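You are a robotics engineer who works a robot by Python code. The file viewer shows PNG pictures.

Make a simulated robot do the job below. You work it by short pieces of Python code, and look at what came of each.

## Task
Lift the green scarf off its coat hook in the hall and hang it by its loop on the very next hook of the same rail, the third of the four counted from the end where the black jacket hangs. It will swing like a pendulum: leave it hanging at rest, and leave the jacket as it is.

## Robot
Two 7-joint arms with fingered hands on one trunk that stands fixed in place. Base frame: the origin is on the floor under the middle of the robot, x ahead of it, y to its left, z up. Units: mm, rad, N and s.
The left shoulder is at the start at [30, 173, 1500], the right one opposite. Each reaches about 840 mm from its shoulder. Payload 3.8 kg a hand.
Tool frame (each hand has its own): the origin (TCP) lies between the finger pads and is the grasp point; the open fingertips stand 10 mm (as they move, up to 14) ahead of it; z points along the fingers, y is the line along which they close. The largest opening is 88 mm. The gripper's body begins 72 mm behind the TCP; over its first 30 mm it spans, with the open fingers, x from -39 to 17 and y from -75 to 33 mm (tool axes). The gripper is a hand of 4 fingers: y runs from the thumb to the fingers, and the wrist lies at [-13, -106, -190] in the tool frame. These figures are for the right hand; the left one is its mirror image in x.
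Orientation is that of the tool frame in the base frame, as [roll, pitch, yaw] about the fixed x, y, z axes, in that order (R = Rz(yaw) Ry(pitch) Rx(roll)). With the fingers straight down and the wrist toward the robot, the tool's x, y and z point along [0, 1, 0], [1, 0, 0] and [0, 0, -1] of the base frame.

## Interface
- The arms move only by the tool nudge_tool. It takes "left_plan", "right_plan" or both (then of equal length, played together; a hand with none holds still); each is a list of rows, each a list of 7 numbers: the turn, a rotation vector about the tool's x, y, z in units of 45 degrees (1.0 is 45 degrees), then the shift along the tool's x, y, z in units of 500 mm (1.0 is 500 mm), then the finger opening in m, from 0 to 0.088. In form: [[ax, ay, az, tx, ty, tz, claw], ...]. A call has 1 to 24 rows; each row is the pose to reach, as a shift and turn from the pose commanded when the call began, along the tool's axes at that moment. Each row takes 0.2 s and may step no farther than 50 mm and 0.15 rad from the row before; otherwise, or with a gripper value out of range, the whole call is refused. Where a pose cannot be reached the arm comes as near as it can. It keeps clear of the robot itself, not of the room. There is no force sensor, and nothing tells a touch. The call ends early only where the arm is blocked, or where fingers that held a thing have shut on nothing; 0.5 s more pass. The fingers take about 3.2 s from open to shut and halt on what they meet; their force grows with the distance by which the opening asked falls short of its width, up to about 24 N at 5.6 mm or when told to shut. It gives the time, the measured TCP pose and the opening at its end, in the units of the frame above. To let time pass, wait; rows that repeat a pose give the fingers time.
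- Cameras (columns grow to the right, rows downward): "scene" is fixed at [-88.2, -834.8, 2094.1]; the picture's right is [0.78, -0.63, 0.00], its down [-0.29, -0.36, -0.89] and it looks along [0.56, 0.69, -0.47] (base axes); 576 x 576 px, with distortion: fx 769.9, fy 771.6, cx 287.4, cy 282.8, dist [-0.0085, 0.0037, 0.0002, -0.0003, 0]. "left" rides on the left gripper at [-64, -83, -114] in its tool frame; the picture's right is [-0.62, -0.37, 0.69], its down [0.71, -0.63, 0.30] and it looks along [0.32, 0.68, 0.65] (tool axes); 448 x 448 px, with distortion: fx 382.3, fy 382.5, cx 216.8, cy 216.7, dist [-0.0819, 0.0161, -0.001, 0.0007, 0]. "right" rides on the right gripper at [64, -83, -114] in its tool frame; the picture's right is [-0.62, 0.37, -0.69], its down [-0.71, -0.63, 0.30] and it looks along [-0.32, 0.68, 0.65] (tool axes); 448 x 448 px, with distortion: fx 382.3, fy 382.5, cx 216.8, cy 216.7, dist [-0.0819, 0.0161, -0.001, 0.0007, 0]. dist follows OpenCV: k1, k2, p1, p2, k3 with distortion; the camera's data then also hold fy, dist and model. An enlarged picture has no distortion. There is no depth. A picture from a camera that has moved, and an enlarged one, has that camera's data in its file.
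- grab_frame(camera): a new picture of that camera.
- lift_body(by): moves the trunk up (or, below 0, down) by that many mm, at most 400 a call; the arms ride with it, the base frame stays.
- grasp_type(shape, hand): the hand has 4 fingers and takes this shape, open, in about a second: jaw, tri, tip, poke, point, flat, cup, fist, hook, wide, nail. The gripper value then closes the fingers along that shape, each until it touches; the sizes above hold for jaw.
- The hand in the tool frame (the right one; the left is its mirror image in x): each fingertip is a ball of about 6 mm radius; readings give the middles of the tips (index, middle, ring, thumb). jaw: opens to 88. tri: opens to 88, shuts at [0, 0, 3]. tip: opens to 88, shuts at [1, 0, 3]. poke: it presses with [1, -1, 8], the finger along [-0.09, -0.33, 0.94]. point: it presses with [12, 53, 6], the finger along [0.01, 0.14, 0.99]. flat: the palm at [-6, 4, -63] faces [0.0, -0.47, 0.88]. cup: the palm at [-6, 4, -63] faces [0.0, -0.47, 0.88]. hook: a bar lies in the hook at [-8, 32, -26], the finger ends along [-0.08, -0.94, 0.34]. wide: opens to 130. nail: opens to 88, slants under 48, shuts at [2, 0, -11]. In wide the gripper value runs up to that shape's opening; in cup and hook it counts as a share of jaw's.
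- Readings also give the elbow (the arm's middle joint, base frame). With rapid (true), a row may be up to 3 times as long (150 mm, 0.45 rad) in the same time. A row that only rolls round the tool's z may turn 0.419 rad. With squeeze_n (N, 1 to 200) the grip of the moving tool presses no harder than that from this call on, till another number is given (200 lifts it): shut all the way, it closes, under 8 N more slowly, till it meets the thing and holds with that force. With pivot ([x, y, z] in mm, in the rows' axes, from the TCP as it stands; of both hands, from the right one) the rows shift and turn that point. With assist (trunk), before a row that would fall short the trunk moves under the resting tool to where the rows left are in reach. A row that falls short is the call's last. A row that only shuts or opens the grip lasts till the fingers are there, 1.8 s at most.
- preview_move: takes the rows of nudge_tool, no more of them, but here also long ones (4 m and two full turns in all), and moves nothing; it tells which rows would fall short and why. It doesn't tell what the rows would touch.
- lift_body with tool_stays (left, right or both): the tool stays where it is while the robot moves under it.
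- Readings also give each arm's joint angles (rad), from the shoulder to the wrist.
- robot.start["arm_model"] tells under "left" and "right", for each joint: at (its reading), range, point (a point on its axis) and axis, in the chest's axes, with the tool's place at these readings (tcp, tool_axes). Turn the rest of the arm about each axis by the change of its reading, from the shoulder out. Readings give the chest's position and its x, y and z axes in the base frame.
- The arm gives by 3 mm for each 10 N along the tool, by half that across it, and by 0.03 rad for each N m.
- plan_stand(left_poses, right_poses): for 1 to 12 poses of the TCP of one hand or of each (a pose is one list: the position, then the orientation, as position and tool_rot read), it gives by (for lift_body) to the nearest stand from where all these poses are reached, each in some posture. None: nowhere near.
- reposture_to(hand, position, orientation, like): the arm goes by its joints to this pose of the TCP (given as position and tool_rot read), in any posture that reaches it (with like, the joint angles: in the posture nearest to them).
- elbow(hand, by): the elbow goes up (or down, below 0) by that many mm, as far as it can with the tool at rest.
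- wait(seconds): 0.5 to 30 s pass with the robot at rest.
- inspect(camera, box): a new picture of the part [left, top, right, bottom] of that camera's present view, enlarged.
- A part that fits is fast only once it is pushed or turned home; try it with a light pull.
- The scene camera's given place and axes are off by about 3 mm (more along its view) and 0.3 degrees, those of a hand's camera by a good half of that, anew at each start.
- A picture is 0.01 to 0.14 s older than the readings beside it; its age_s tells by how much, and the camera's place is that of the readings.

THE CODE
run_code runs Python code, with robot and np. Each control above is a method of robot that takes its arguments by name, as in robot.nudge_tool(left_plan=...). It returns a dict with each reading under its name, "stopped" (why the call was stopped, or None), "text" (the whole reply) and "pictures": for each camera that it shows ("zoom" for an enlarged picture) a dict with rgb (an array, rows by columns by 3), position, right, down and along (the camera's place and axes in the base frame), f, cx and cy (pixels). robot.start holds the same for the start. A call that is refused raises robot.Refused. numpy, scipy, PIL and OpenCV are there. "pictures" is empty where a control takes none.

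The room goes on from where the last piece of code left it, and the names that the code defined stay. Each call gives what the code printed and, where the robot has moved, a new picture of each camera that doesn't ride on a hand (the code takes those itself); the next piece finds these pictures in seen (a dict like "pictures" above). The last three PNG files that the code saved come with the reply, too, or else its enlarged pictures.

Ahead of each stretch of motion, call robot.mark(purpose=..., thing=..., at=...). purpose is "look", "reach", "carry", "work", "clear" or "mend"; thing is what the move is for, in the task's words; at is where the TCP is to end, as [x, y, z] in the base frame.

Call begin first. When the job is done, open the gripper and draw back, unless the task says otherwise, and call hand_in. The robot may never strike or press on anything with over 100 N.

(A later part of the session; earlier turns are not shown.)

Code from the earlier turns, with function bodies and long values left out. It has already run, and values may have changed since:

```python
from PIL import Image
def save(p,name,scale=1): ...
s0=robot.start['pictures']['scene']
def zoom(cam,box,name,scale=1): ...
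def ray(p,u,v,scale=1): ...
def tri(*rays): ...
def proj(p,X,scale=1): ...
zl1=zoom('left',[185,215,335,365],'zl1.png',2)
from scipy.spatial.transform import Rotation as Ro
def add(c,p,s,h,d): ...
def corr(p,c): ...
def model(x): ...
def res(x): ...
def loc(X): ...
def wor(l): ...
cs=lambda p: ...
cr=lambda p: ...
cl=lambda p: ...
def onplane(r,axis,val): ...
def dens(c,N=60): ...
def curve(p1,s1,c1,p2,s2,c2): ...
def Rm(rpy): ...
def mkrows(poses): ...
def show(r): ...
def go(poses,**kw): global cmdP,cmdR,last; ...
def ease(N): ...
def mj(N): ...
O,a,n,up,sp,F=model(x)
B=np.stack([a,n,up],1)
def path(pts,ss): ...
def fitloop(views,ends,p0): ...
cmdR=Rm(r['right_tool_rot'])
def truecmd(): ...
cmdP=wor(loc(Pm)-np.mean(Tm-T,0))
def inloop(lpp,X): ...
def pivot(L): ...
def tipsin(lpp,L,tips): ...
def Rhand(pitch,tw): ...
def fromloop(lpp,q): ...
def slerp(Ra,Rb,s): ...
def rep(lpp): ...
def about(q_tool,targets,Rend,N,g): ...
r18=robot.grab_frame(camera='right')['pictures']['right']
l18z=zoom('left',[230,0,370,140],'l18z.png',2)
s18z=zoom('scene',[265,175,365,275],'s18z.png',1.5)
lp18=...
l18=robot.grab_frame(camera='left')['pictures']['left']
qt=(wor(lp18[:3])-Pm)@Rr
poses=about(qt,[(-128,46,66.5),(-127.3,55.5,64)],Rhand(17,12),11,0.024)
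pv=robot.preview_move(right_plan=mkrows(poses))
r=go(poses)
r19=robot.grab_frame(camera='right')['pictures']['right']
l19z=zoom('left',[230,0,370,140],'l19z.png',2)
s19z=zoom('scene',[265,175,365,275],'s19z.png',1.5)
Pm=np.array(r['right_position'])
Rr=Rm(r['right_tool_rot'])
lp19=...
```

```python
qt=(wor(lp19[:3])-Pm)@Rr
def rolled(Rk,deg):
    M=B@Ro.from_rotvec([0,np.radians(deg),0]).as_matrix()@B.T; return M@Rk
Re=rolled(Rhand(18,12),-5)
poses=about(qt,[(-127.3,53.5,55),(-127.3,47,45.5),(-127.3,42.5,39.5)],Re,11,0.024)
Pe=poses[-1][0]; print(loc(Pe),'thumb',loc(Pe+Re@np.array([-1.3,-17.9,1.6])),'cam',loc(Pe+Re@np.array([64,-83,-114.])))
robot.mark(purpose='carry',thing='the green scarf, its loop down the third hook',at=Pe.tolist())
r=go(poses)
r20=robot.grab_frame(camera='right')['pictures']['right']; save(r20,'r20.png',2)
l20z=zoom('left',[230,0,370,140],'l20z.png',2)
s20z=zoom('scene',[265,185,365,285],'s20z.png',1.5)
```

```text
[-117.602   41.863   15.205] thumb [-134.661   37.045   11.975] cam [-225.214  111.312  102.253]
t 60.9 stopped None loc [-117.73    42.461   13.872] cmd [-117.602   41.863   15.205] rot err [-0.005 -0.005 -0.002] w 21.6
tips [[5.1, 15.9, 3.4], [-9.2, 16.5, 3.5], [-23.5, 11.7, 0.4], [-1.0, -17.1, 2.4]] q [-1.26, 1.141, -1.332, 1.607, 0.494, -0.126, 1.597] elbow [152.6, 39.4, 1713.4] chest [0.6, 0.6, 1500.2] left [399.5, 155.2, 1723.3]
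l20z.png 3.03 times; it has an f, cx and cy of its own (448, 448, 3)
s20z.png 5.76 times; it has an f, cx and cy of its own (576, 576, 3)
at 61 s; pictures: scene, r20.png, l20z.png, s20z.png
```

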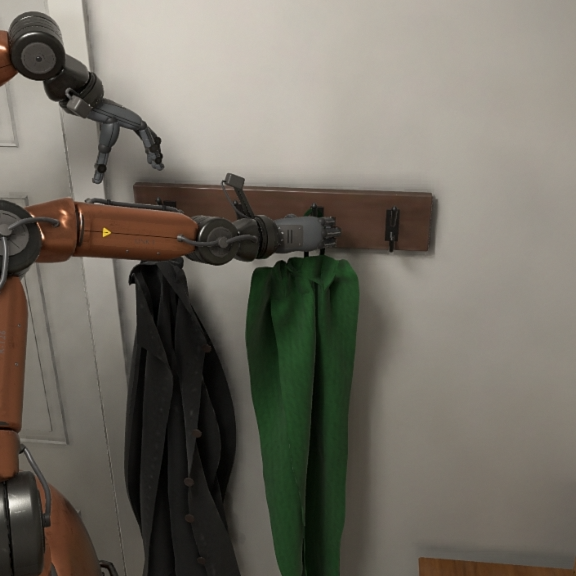

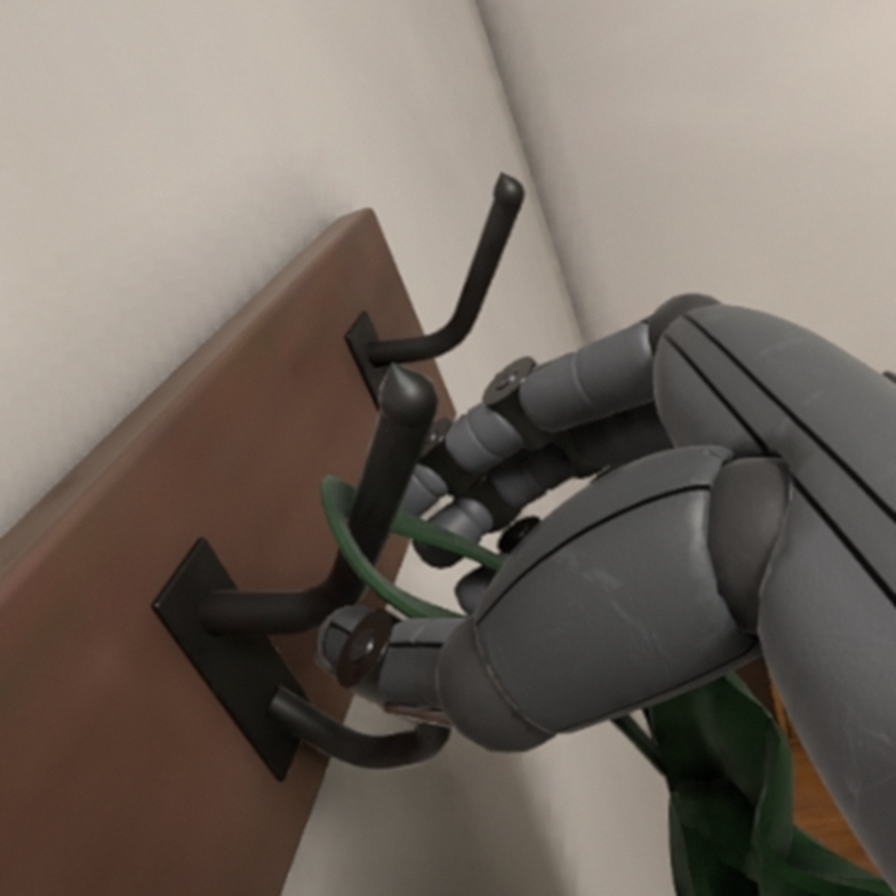

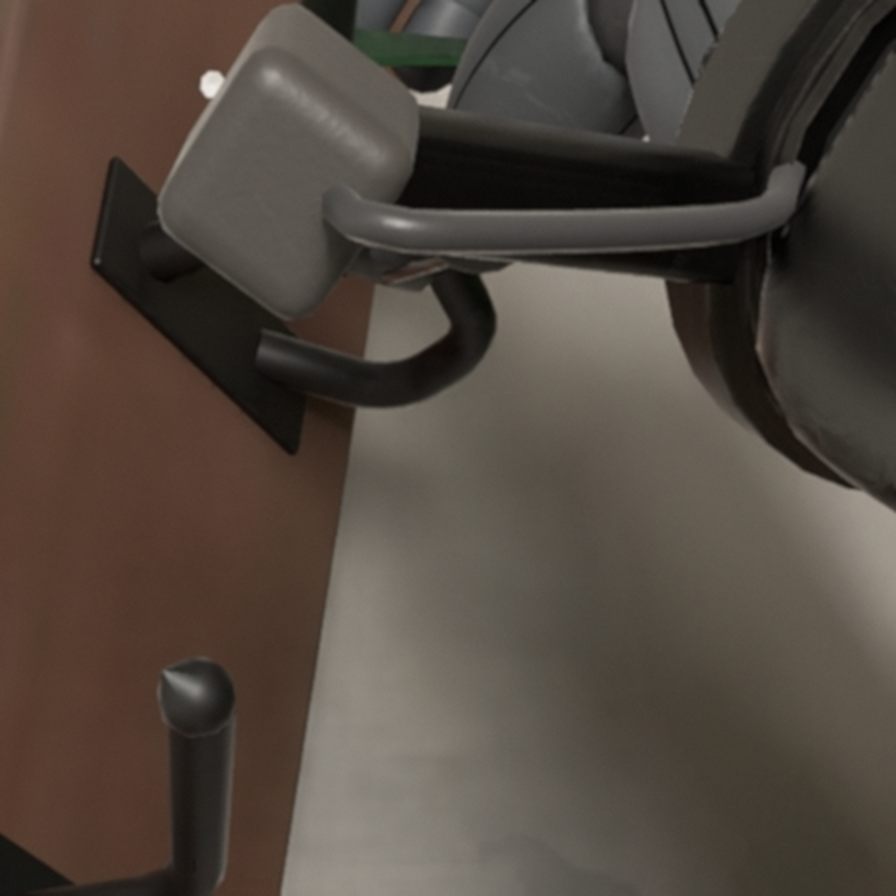

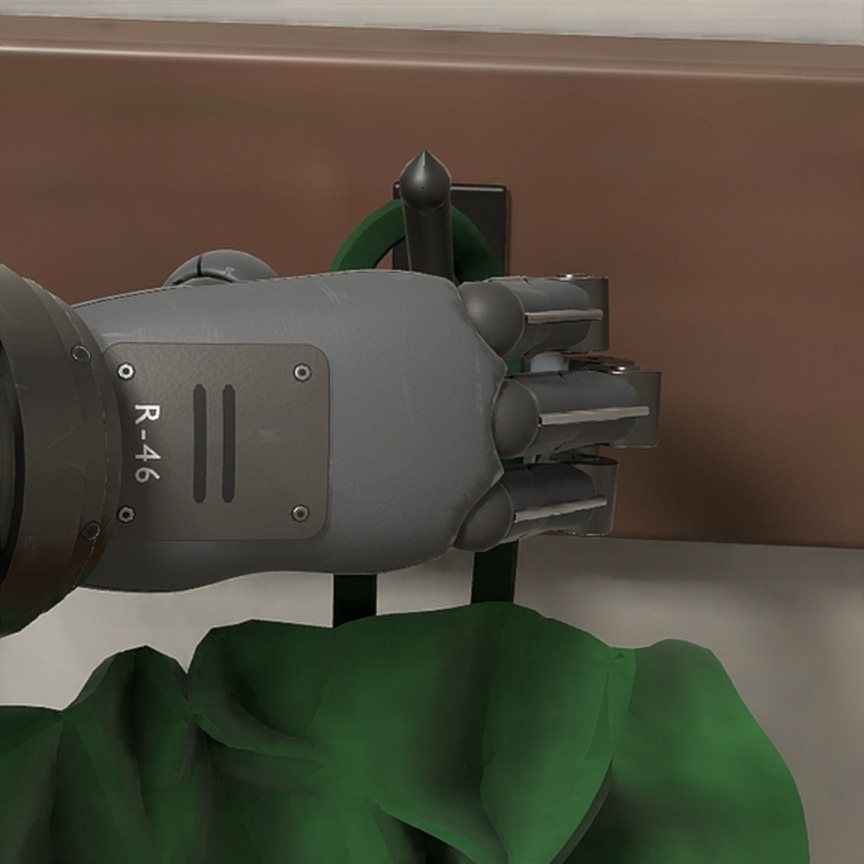

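```python
Pm=np.array(r['right_position']);Rr=Rm(r['right_tool_rot'])
Tm=loc(Pm+np.array(r['right_fingertips'])@Rr.T)
lp20=fitloop([(cr(r20),2,[(425,613),(395,598),(368,576),(346,545),(332,510),(345,497),(405,526),(445,541),(485,559),(640,743)]),(cs(s20z),1.5,[(358,258),(385,225),(462,240),(478,268),(355,585),(354,615),(495,555),(493,595)]),(cl(l20z),2,[(380,48),(440,52)])],[],np.r_[-127.3,42.5,39.5,.1,.1,-0.35])
rep(lp20)
```

```text
apex [-126.858   43.071   39.232] rot deg [ 10.894   4.611 -18.32 ] rms 0.4944044110846014
tips [[-101.58    41.113   19.139]
 [-100.685   45.538    5.557]
 [-105.778   51.787   -7.563]
 [-133.801   36.915   10.691]]
tips in loop [[ 26.699  27.782   1.245]
 [ 27.673  29.843 -12.886]
 [ 22.375  31.769 -27.216]
 [ -1.597  12.112  -7.756]]
lball [  8.359  15.474 -26.339] lknee [ 11.745   7.983 -43.028] ubend [ 8.924 10.24  -2.879] umid [ 2.141 28.188 11.178]
[-2.651 43.071 39.232] [-4.364 50.071  4.676] [ -5.625  55.226 -20.777] [  1.784  80.897 -28.202]
loop in tool [[-51.398 -11.182 -31.607]
 [-37.143 -11.261 -31.657]
 [-23.051 -12.703 -30.064]
 [ -9.669 -15.819 -26.272]
 [  3.322 -18.364 -20.975]
 [ 16.492 -16.35  -16.222]
 [ 24.124  -6.448 -10.097]
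 [ 15.733   2.933  -4.124]
 [  2.337   7.426  -4.842]
 [-10.668  10.439  -9.849]
 [-23.997  11.832 -14.7  ]
 [-38.049  11.943 -17.103]]
at 61 s; pictures: none, as the robot has not moved
```

```python
qt=(wor(lp20[:3])-Pm)@Rr
poses=about(qt,[(-126.7,35,29.5),(-126.3,29.5,23),(-126,25.8,20.5)],cmdR.copy(),10,0.024)
robot.mark(purpose='carry',thing='the green scarf, its loop into the bend of the third hook',at=poses[-1][0].tolist())
r=go(poses)
r21=robot.grab_frame(camera='right')['pictures']['right']; save(r21,'r21.png',2)
l21z=zoom('left',[210,0,390,180],'l21z.png',2)
s21z=zoom('scene',[265,185,365,285],'s21z.png',1.5)
```

```text
t 63.1 stopped None loc [-117.605   25.066   -3.428] cmd [-116.947   25.022   -4.883] rot err [-0.005 -0.001  0.001] w 21.9
tips [[5.1, 15.9, 3.4], [-9.2, 16.5, 3.5], [-23.5, 11.7, 0.4], [-0.1, -18.0, 3.1]] q [-1.222, 1.21, -1.321, 1.552, 0.534, -0.119, 1.614] elbow [166.6, 48.7, 1691.6] chest [0.7, 1.0, 1500.2] left [399.7, 155.6, 1723.2]
l21z.png 2.38 times; it has an f, cx and cy of its own (448, 448, 3)
s21z.png 5.76 times; it has an f, cx and cy of its own (576, 576, 3)
at 63 s; pictures: scene, r21.png, l21z.png, s21z.png
```

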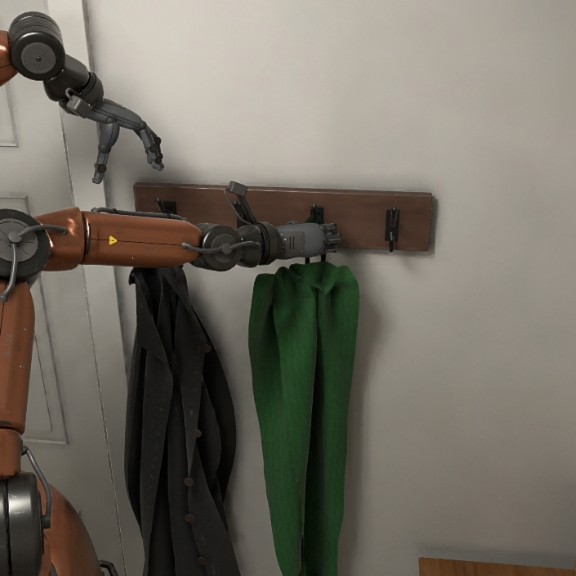

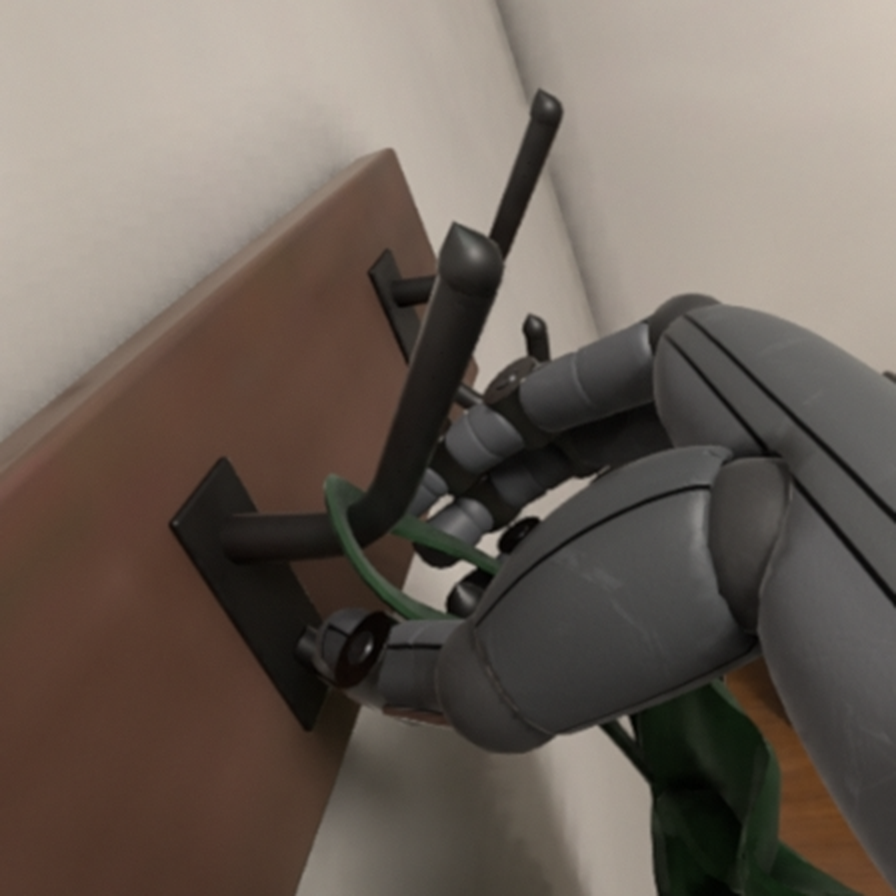

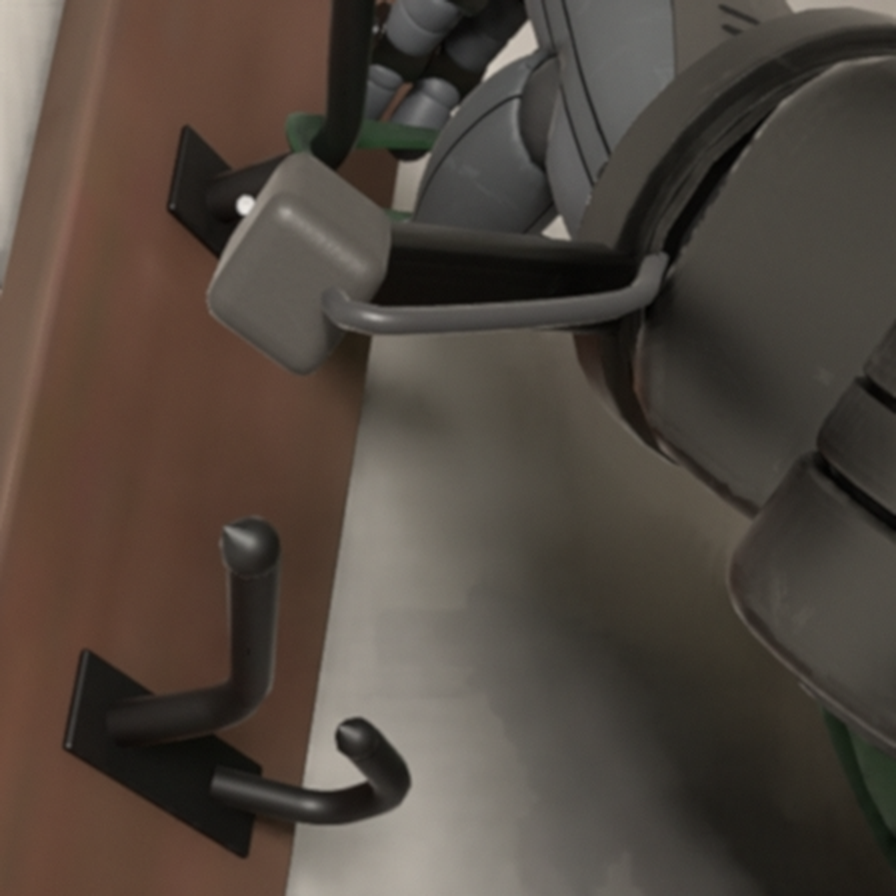

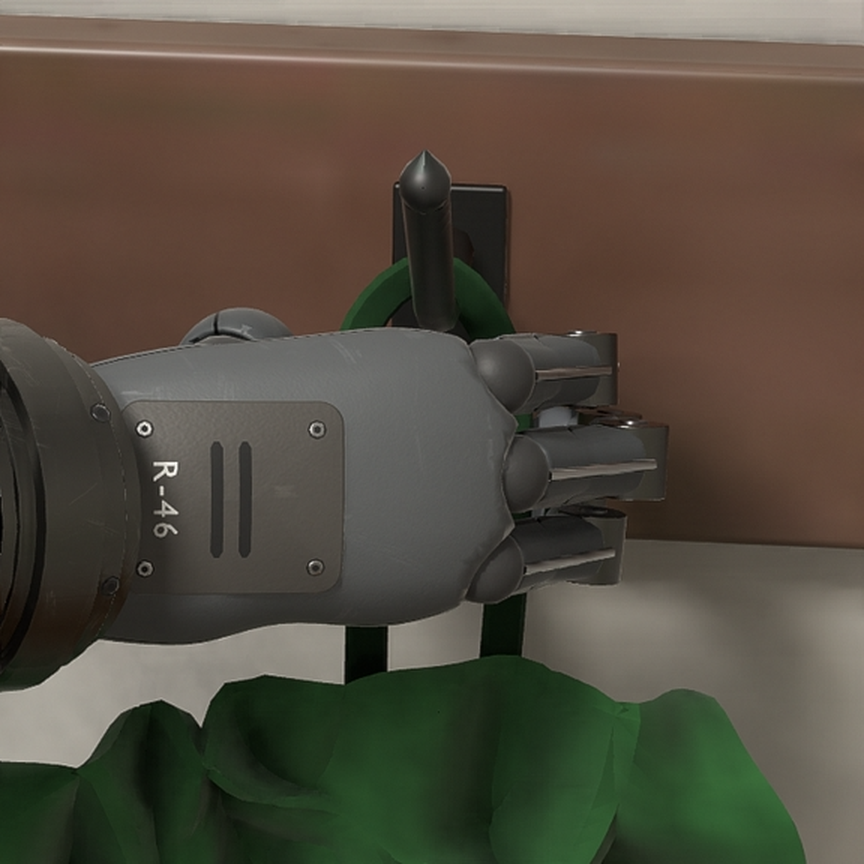

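```python
L0=loc(cmdP); Rk=cmdR.copy()
way=np.array([(0,0,0,24),(0,3,-2.5,30),(-1,9,-3,38),(-2.5,17,-3,44),(-4,28,-2.5,47),(-5,40,-1,52)],float)
pp=path(way,ease(13))
poses=[(wor(L0+p[:3]),Rk,p[3]/1000) for p in pp]
robot.mark(purpose='clear',thing='the loop of the green scarf on the third hook',at=poses[-1][0].tolist())
r=go(poses)
r22=robot.grab_frame(camera='right')['pictures']['right']; save(r22,'r22.png',2)
l22z=zoom('left',[210,0,390,180],'l22z.png',2)
s22z=zoom('scene',[265,185,365,285],'s22z.png',1.5)
```

```text
t 65.8 stopped None loc [-123.648   65.801   -5.928] cmd [-121.947   65.022   -5.883] rot err [-0.005 -0.002 -0.001] w 52.0
tips [[6.0, 30.6, 2.5], [-8.9, 31.4, 3.2], [-22.6, 32.1, -0.6], [-0.8, -32.1, 3.3]] q [-1.295, 1.117, -1.309, 1.744, 0.424, -0.23, 1.656] elbow [142.2, 36.8, 1716.6] chest [0.7, 1.2, 1500.0] left [399.0, 155.7, 1723.3]
l22z.png 2.38 times; it has an f, cx and cy of its own (448, 448, 3)
s22z.png 5.76 times; it has an f, cx and cy of its own (576, 576, 3)
at 66 s; pictures: scene, r22.png, l22z.png, s22z.png
```

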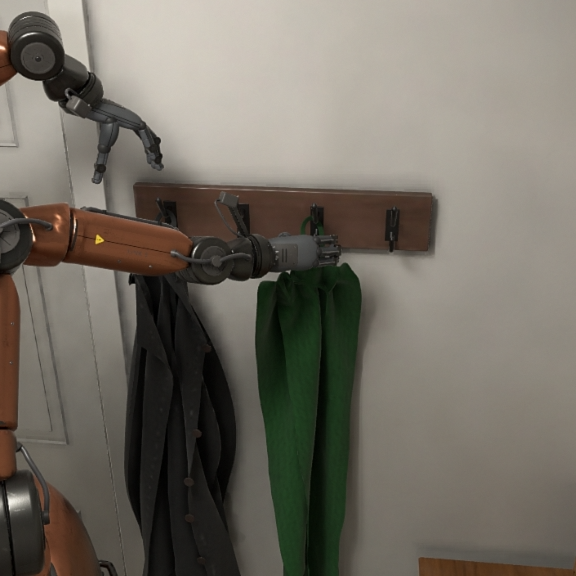

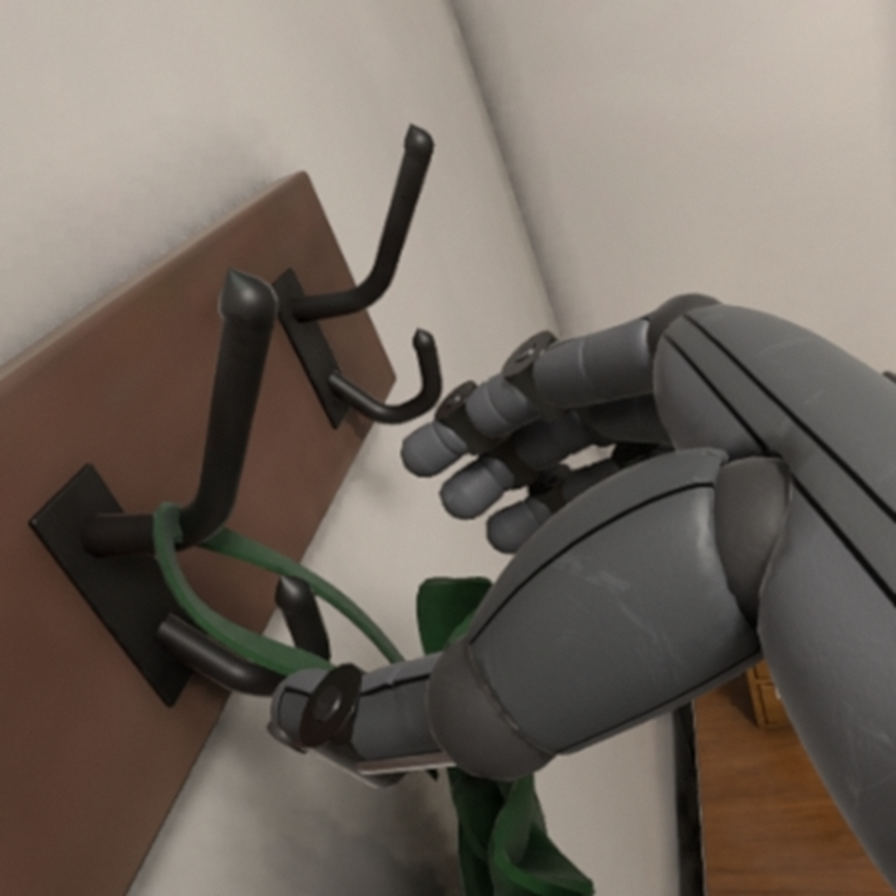

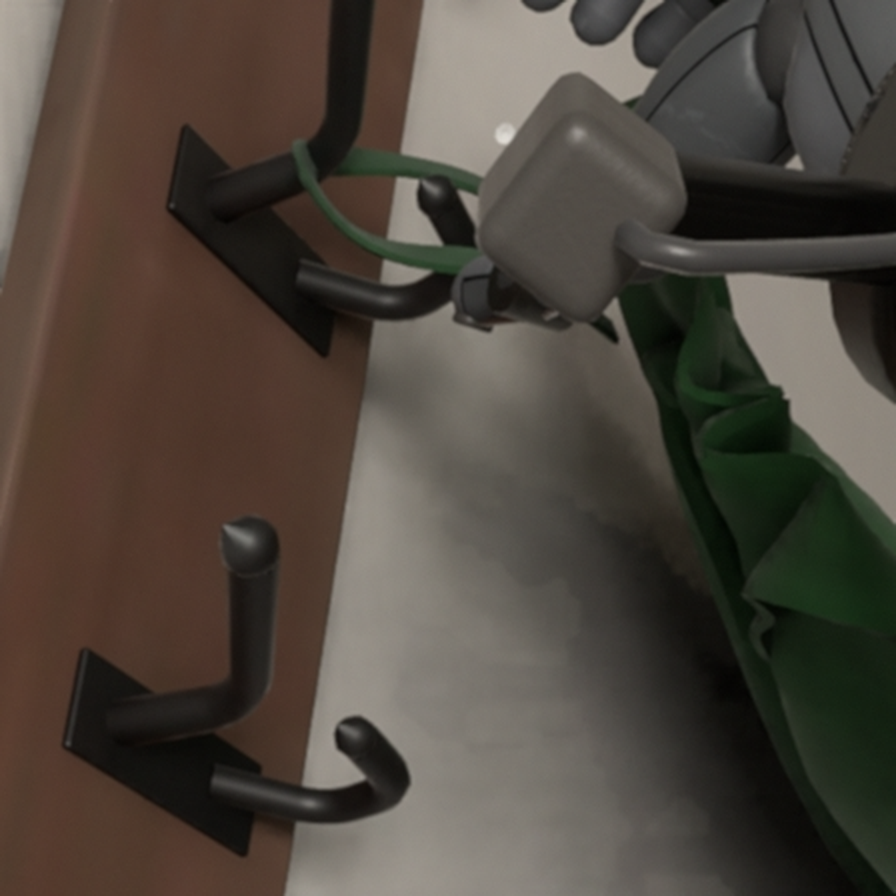

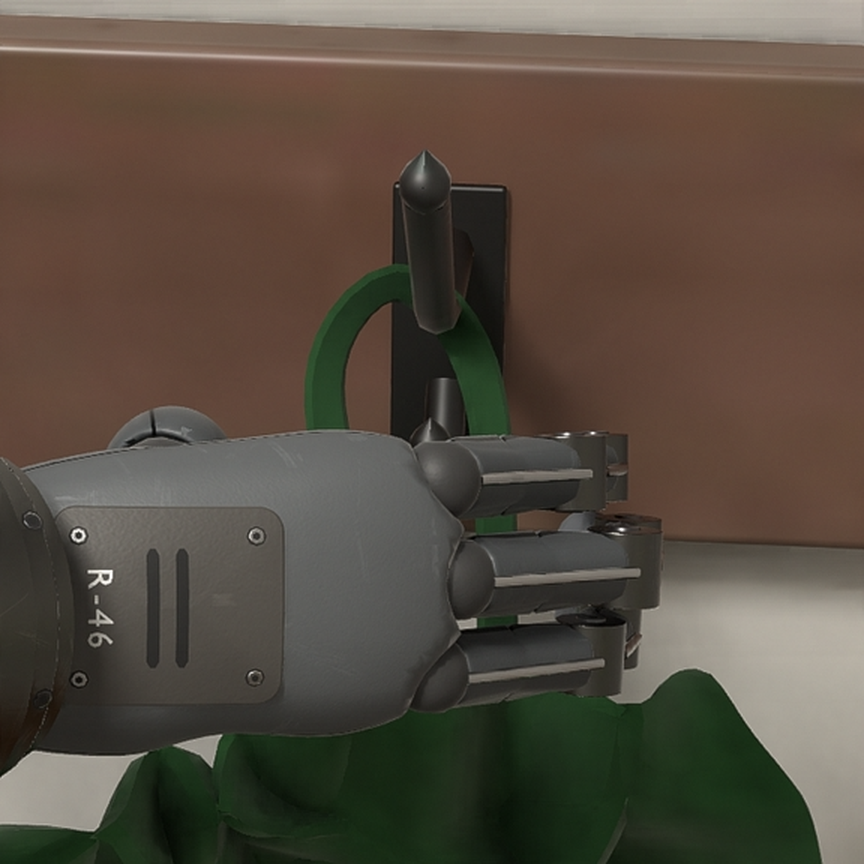

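```python
L0=loc(cmdP); Ra=cmdR.copy(); Re=Rhand(18,0); ss=ease(10)
poses=[(wor(p),slerp(Ra,Re,s),0.052+0.036*s) for s,p in zip(ss,path([L0,L0+[0,50,4],(-110,205,0)],ss))]
robot.mark(purpose='clear',thing='the green scarf on the third hook',at=poses[-1][0].tolist())
r=go(poses)
robot.wait(seconds=5)
f1=robot.grab_frame(camera='scene')['pictures']['scene']
robot.wait(seconds=0.7)
f2=robot.grab_frame(camera='scene')['pictures']['scene']
def gm(p):
    im=p['rgb'].astype(int); return (im[...,1]>im[...,0]+8)&(im[...,1]>im[...,2]+6)
for v in (300,400,500,560):
    print(v,[round(float(np.nonzero(gm(p)[v-8:v+8])[1].mean()),2) for p in (s0,f1,f2)])
s23z=zoom('scene',[265,185,365,285],'s23z.png',1.5)
l23z=zoom('left',[230,0,370,140],'l23z.png',2)
r23=robot.grab_frame(camera='right')['pictures']['right']; save(r23,'r23.png',2)
```

```text
t 68.2 stopped None loc [-111.78   205.656    0.672] cmd [-110.  205.    0.] rot err [-0.003 -0.002  0.001] w 86.4
tips [[5.3, 49.0, 2.3], [-10.3, 49.7, 3.0], [-22.7, 50.6, 1.5], [-0.6, -49.5, 0.8]] q [-1.314, 0.415, -1.272, 2.19, -0.131, -0.48, 1.525] elbow [97.5, -155.7, 1814.5] chest [0.8, 1.1, 1499.7] left [399.0, 155.6, 1723.4]
300 [379.28, 354.31, 354.17]
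400 [380.51, 303.56, 303.39]
500 [377.81, 307.38, 307.41]
560 [374.98, 309.42, 309.16]
s23z.png 5.76 times; it has an f, cx and cy of its own (576, 576, 3)
l23z.png 3.03 times; it has an f, cx and cy of its own (448, 448, 3)
at 74 s; pictures: scene, s23z.png, l23z.png, r23.png
```

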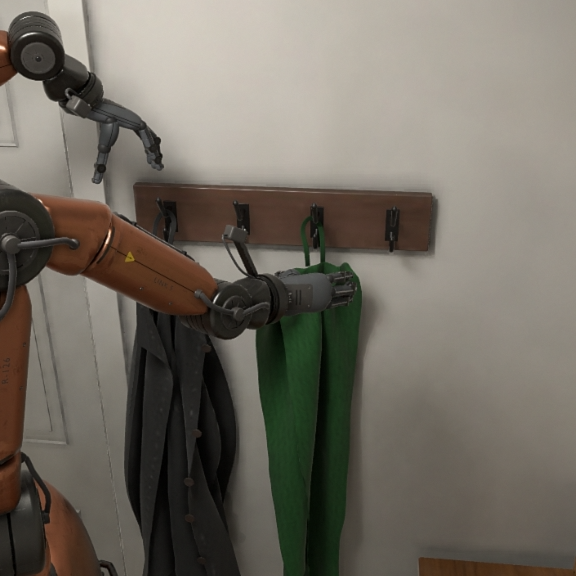

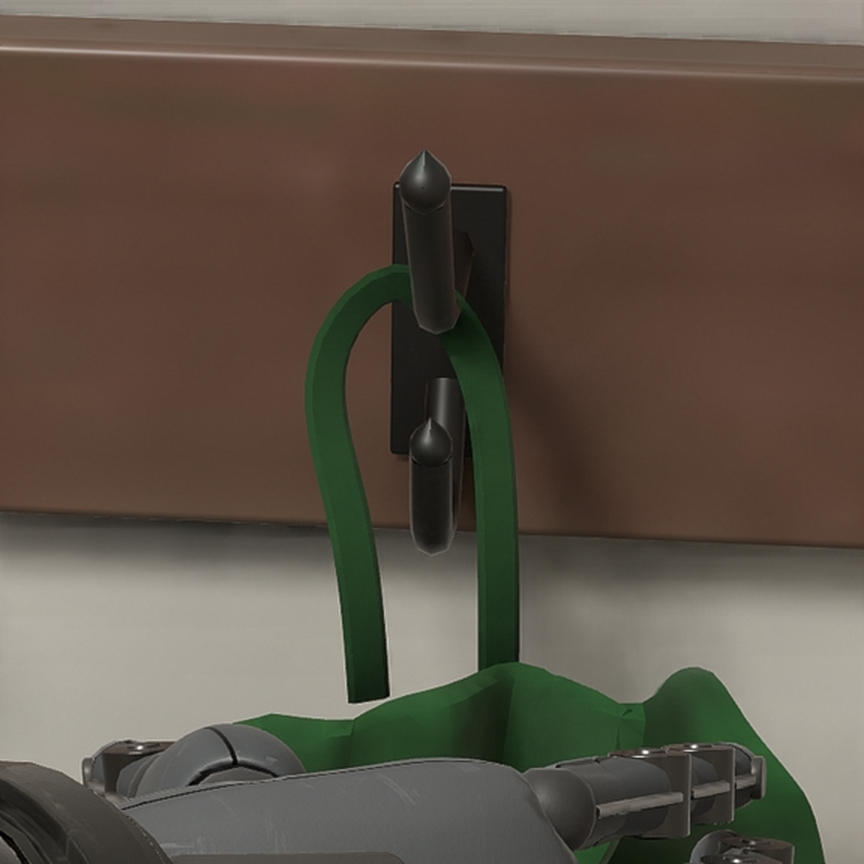

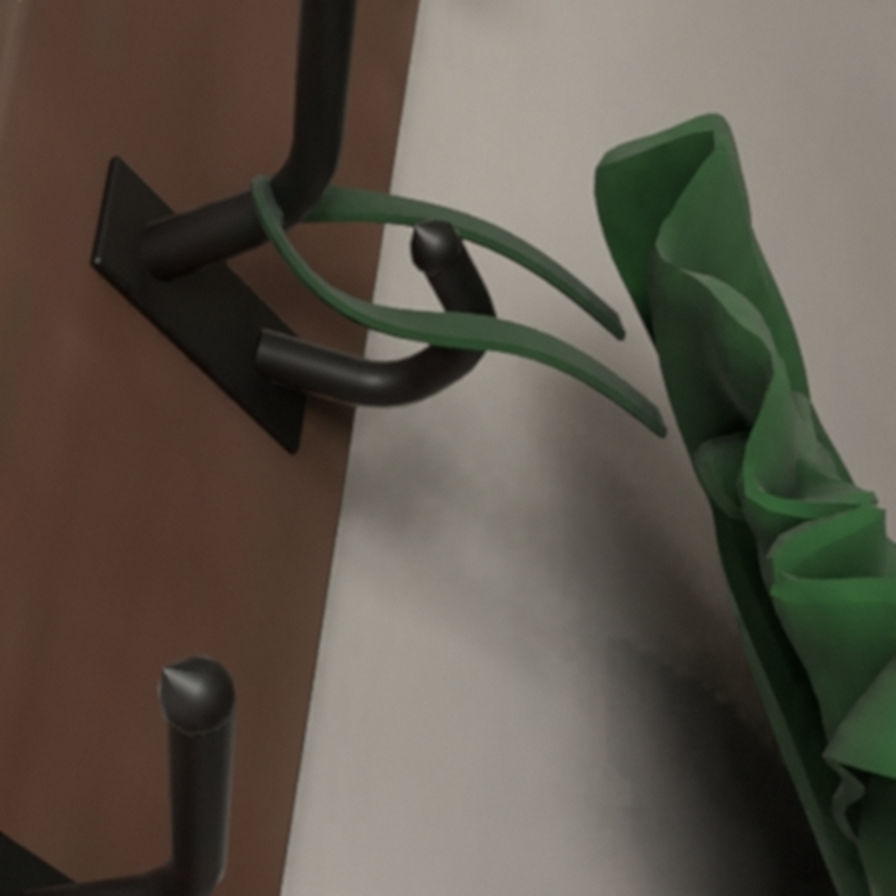

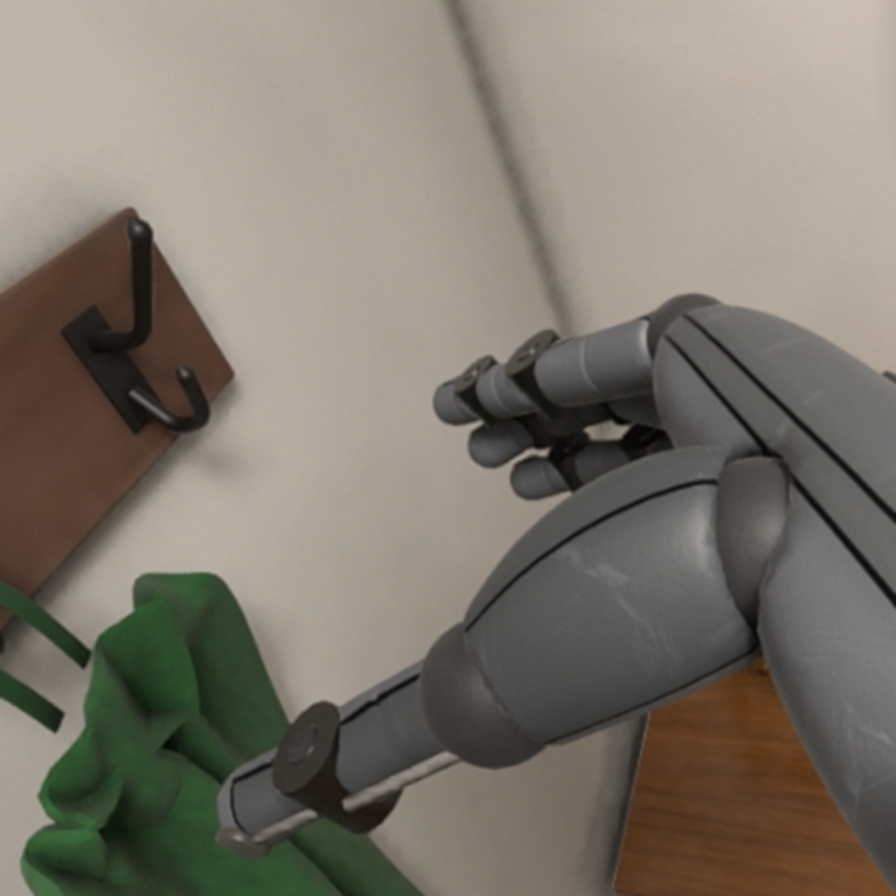

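```python
lp23=fitloop([(cs(s23z),1.5,[(362,620),(352,540),(335,470),(325,400),(332,340),(360,300),(395,283),(468,340),(485,390),(494,460),(498,540),(499,630)]),(cl(l23z),2,[(600,377),(550,350),(490,333),(430,327),(370,315),(325,292),(285,248),(264,200),(340,205),(395,210),(490,237),(550,270)])],[(cs(s23z),1.5,0,(369,699)),(cl(l23z),2,0,(663,427)),(cl(l23z),2,-1,(622,329))],np.r_[-130,26,19,0,0,-.3])
print('apex rel. hook 3',lp23[:3]+[sp,0,0])
fr=[]
for k in range(3):
    fr.append(robot.inspect(camera='scene',box=[255,476,355,576])['pictures']['zoom'])
    if k<2: robot.wait(seconds=0.5)
print([round(float(np.nonzero(gm(p)[400:560])[1].mean()),2) for p in fr])
Image.fromarray(np.hstack([s0['rgb'][180:,110:270],f2['rgb'][180:,110:270]])).resize((640,792)).save('jk.png')
zl1b=zoom('left',[185,215,335,365],'tmp.png')
Image.fromarray(np.hstack([zl1['rgb'],zl1b['rgb']])).save('tmp.png')
```

```text
apex [-131.656   28.566   19.602] rot deg [  0.539   0.812 -23.076] rms 0.49457929872189454
apex rel. hook 3 [-7.449 28.566 19.602]
[319.07, 319.08, 319.07]
tmp.png 2.93 times; it has an f, cx and cy of its own (448, 448, 3)
at 75 s; pictures: scene, jk.png, tmp.png
```

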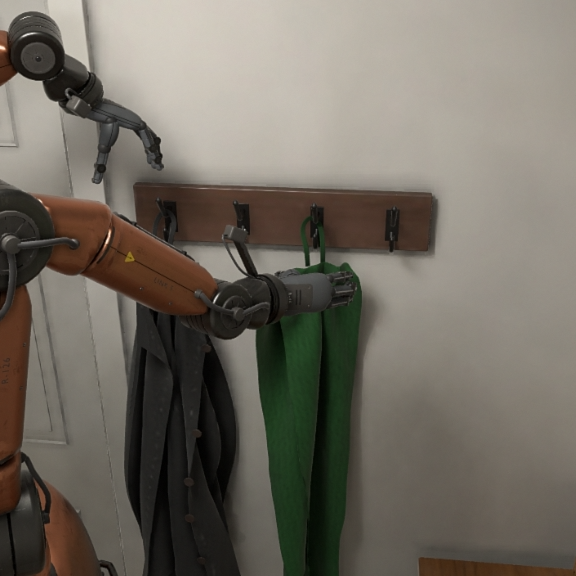

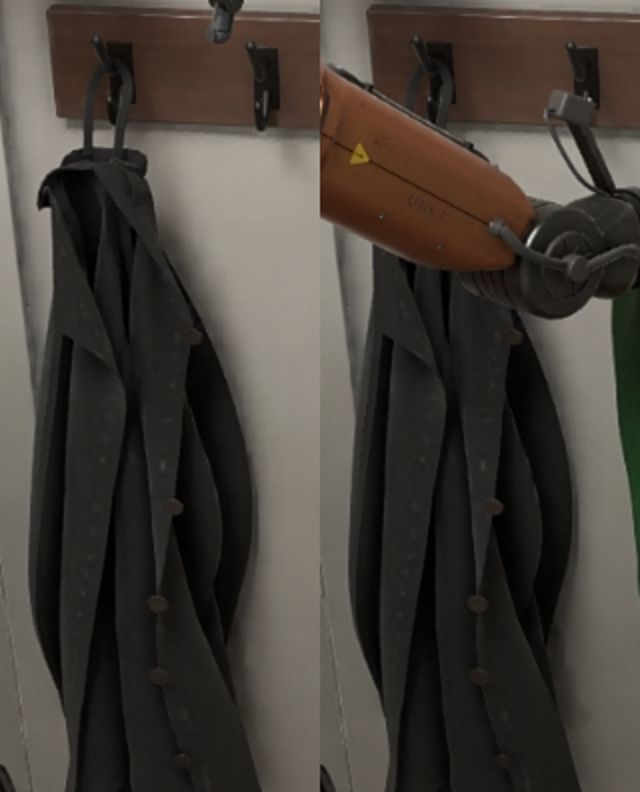

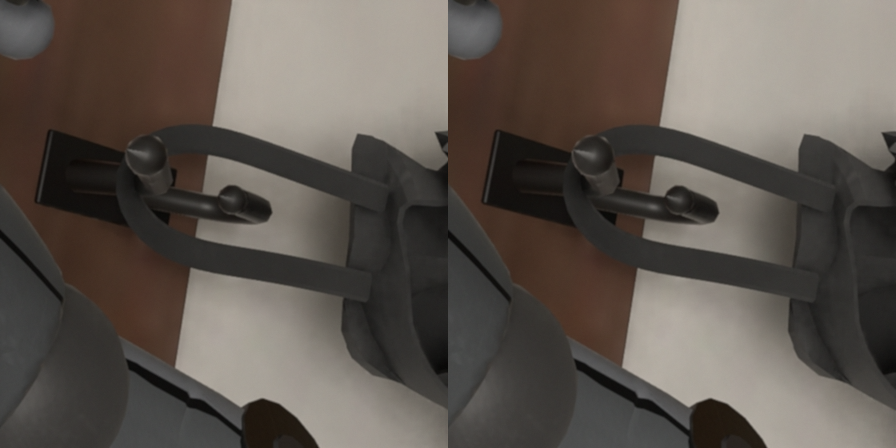

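Request:
hand_in()

```text
Handed in.
```

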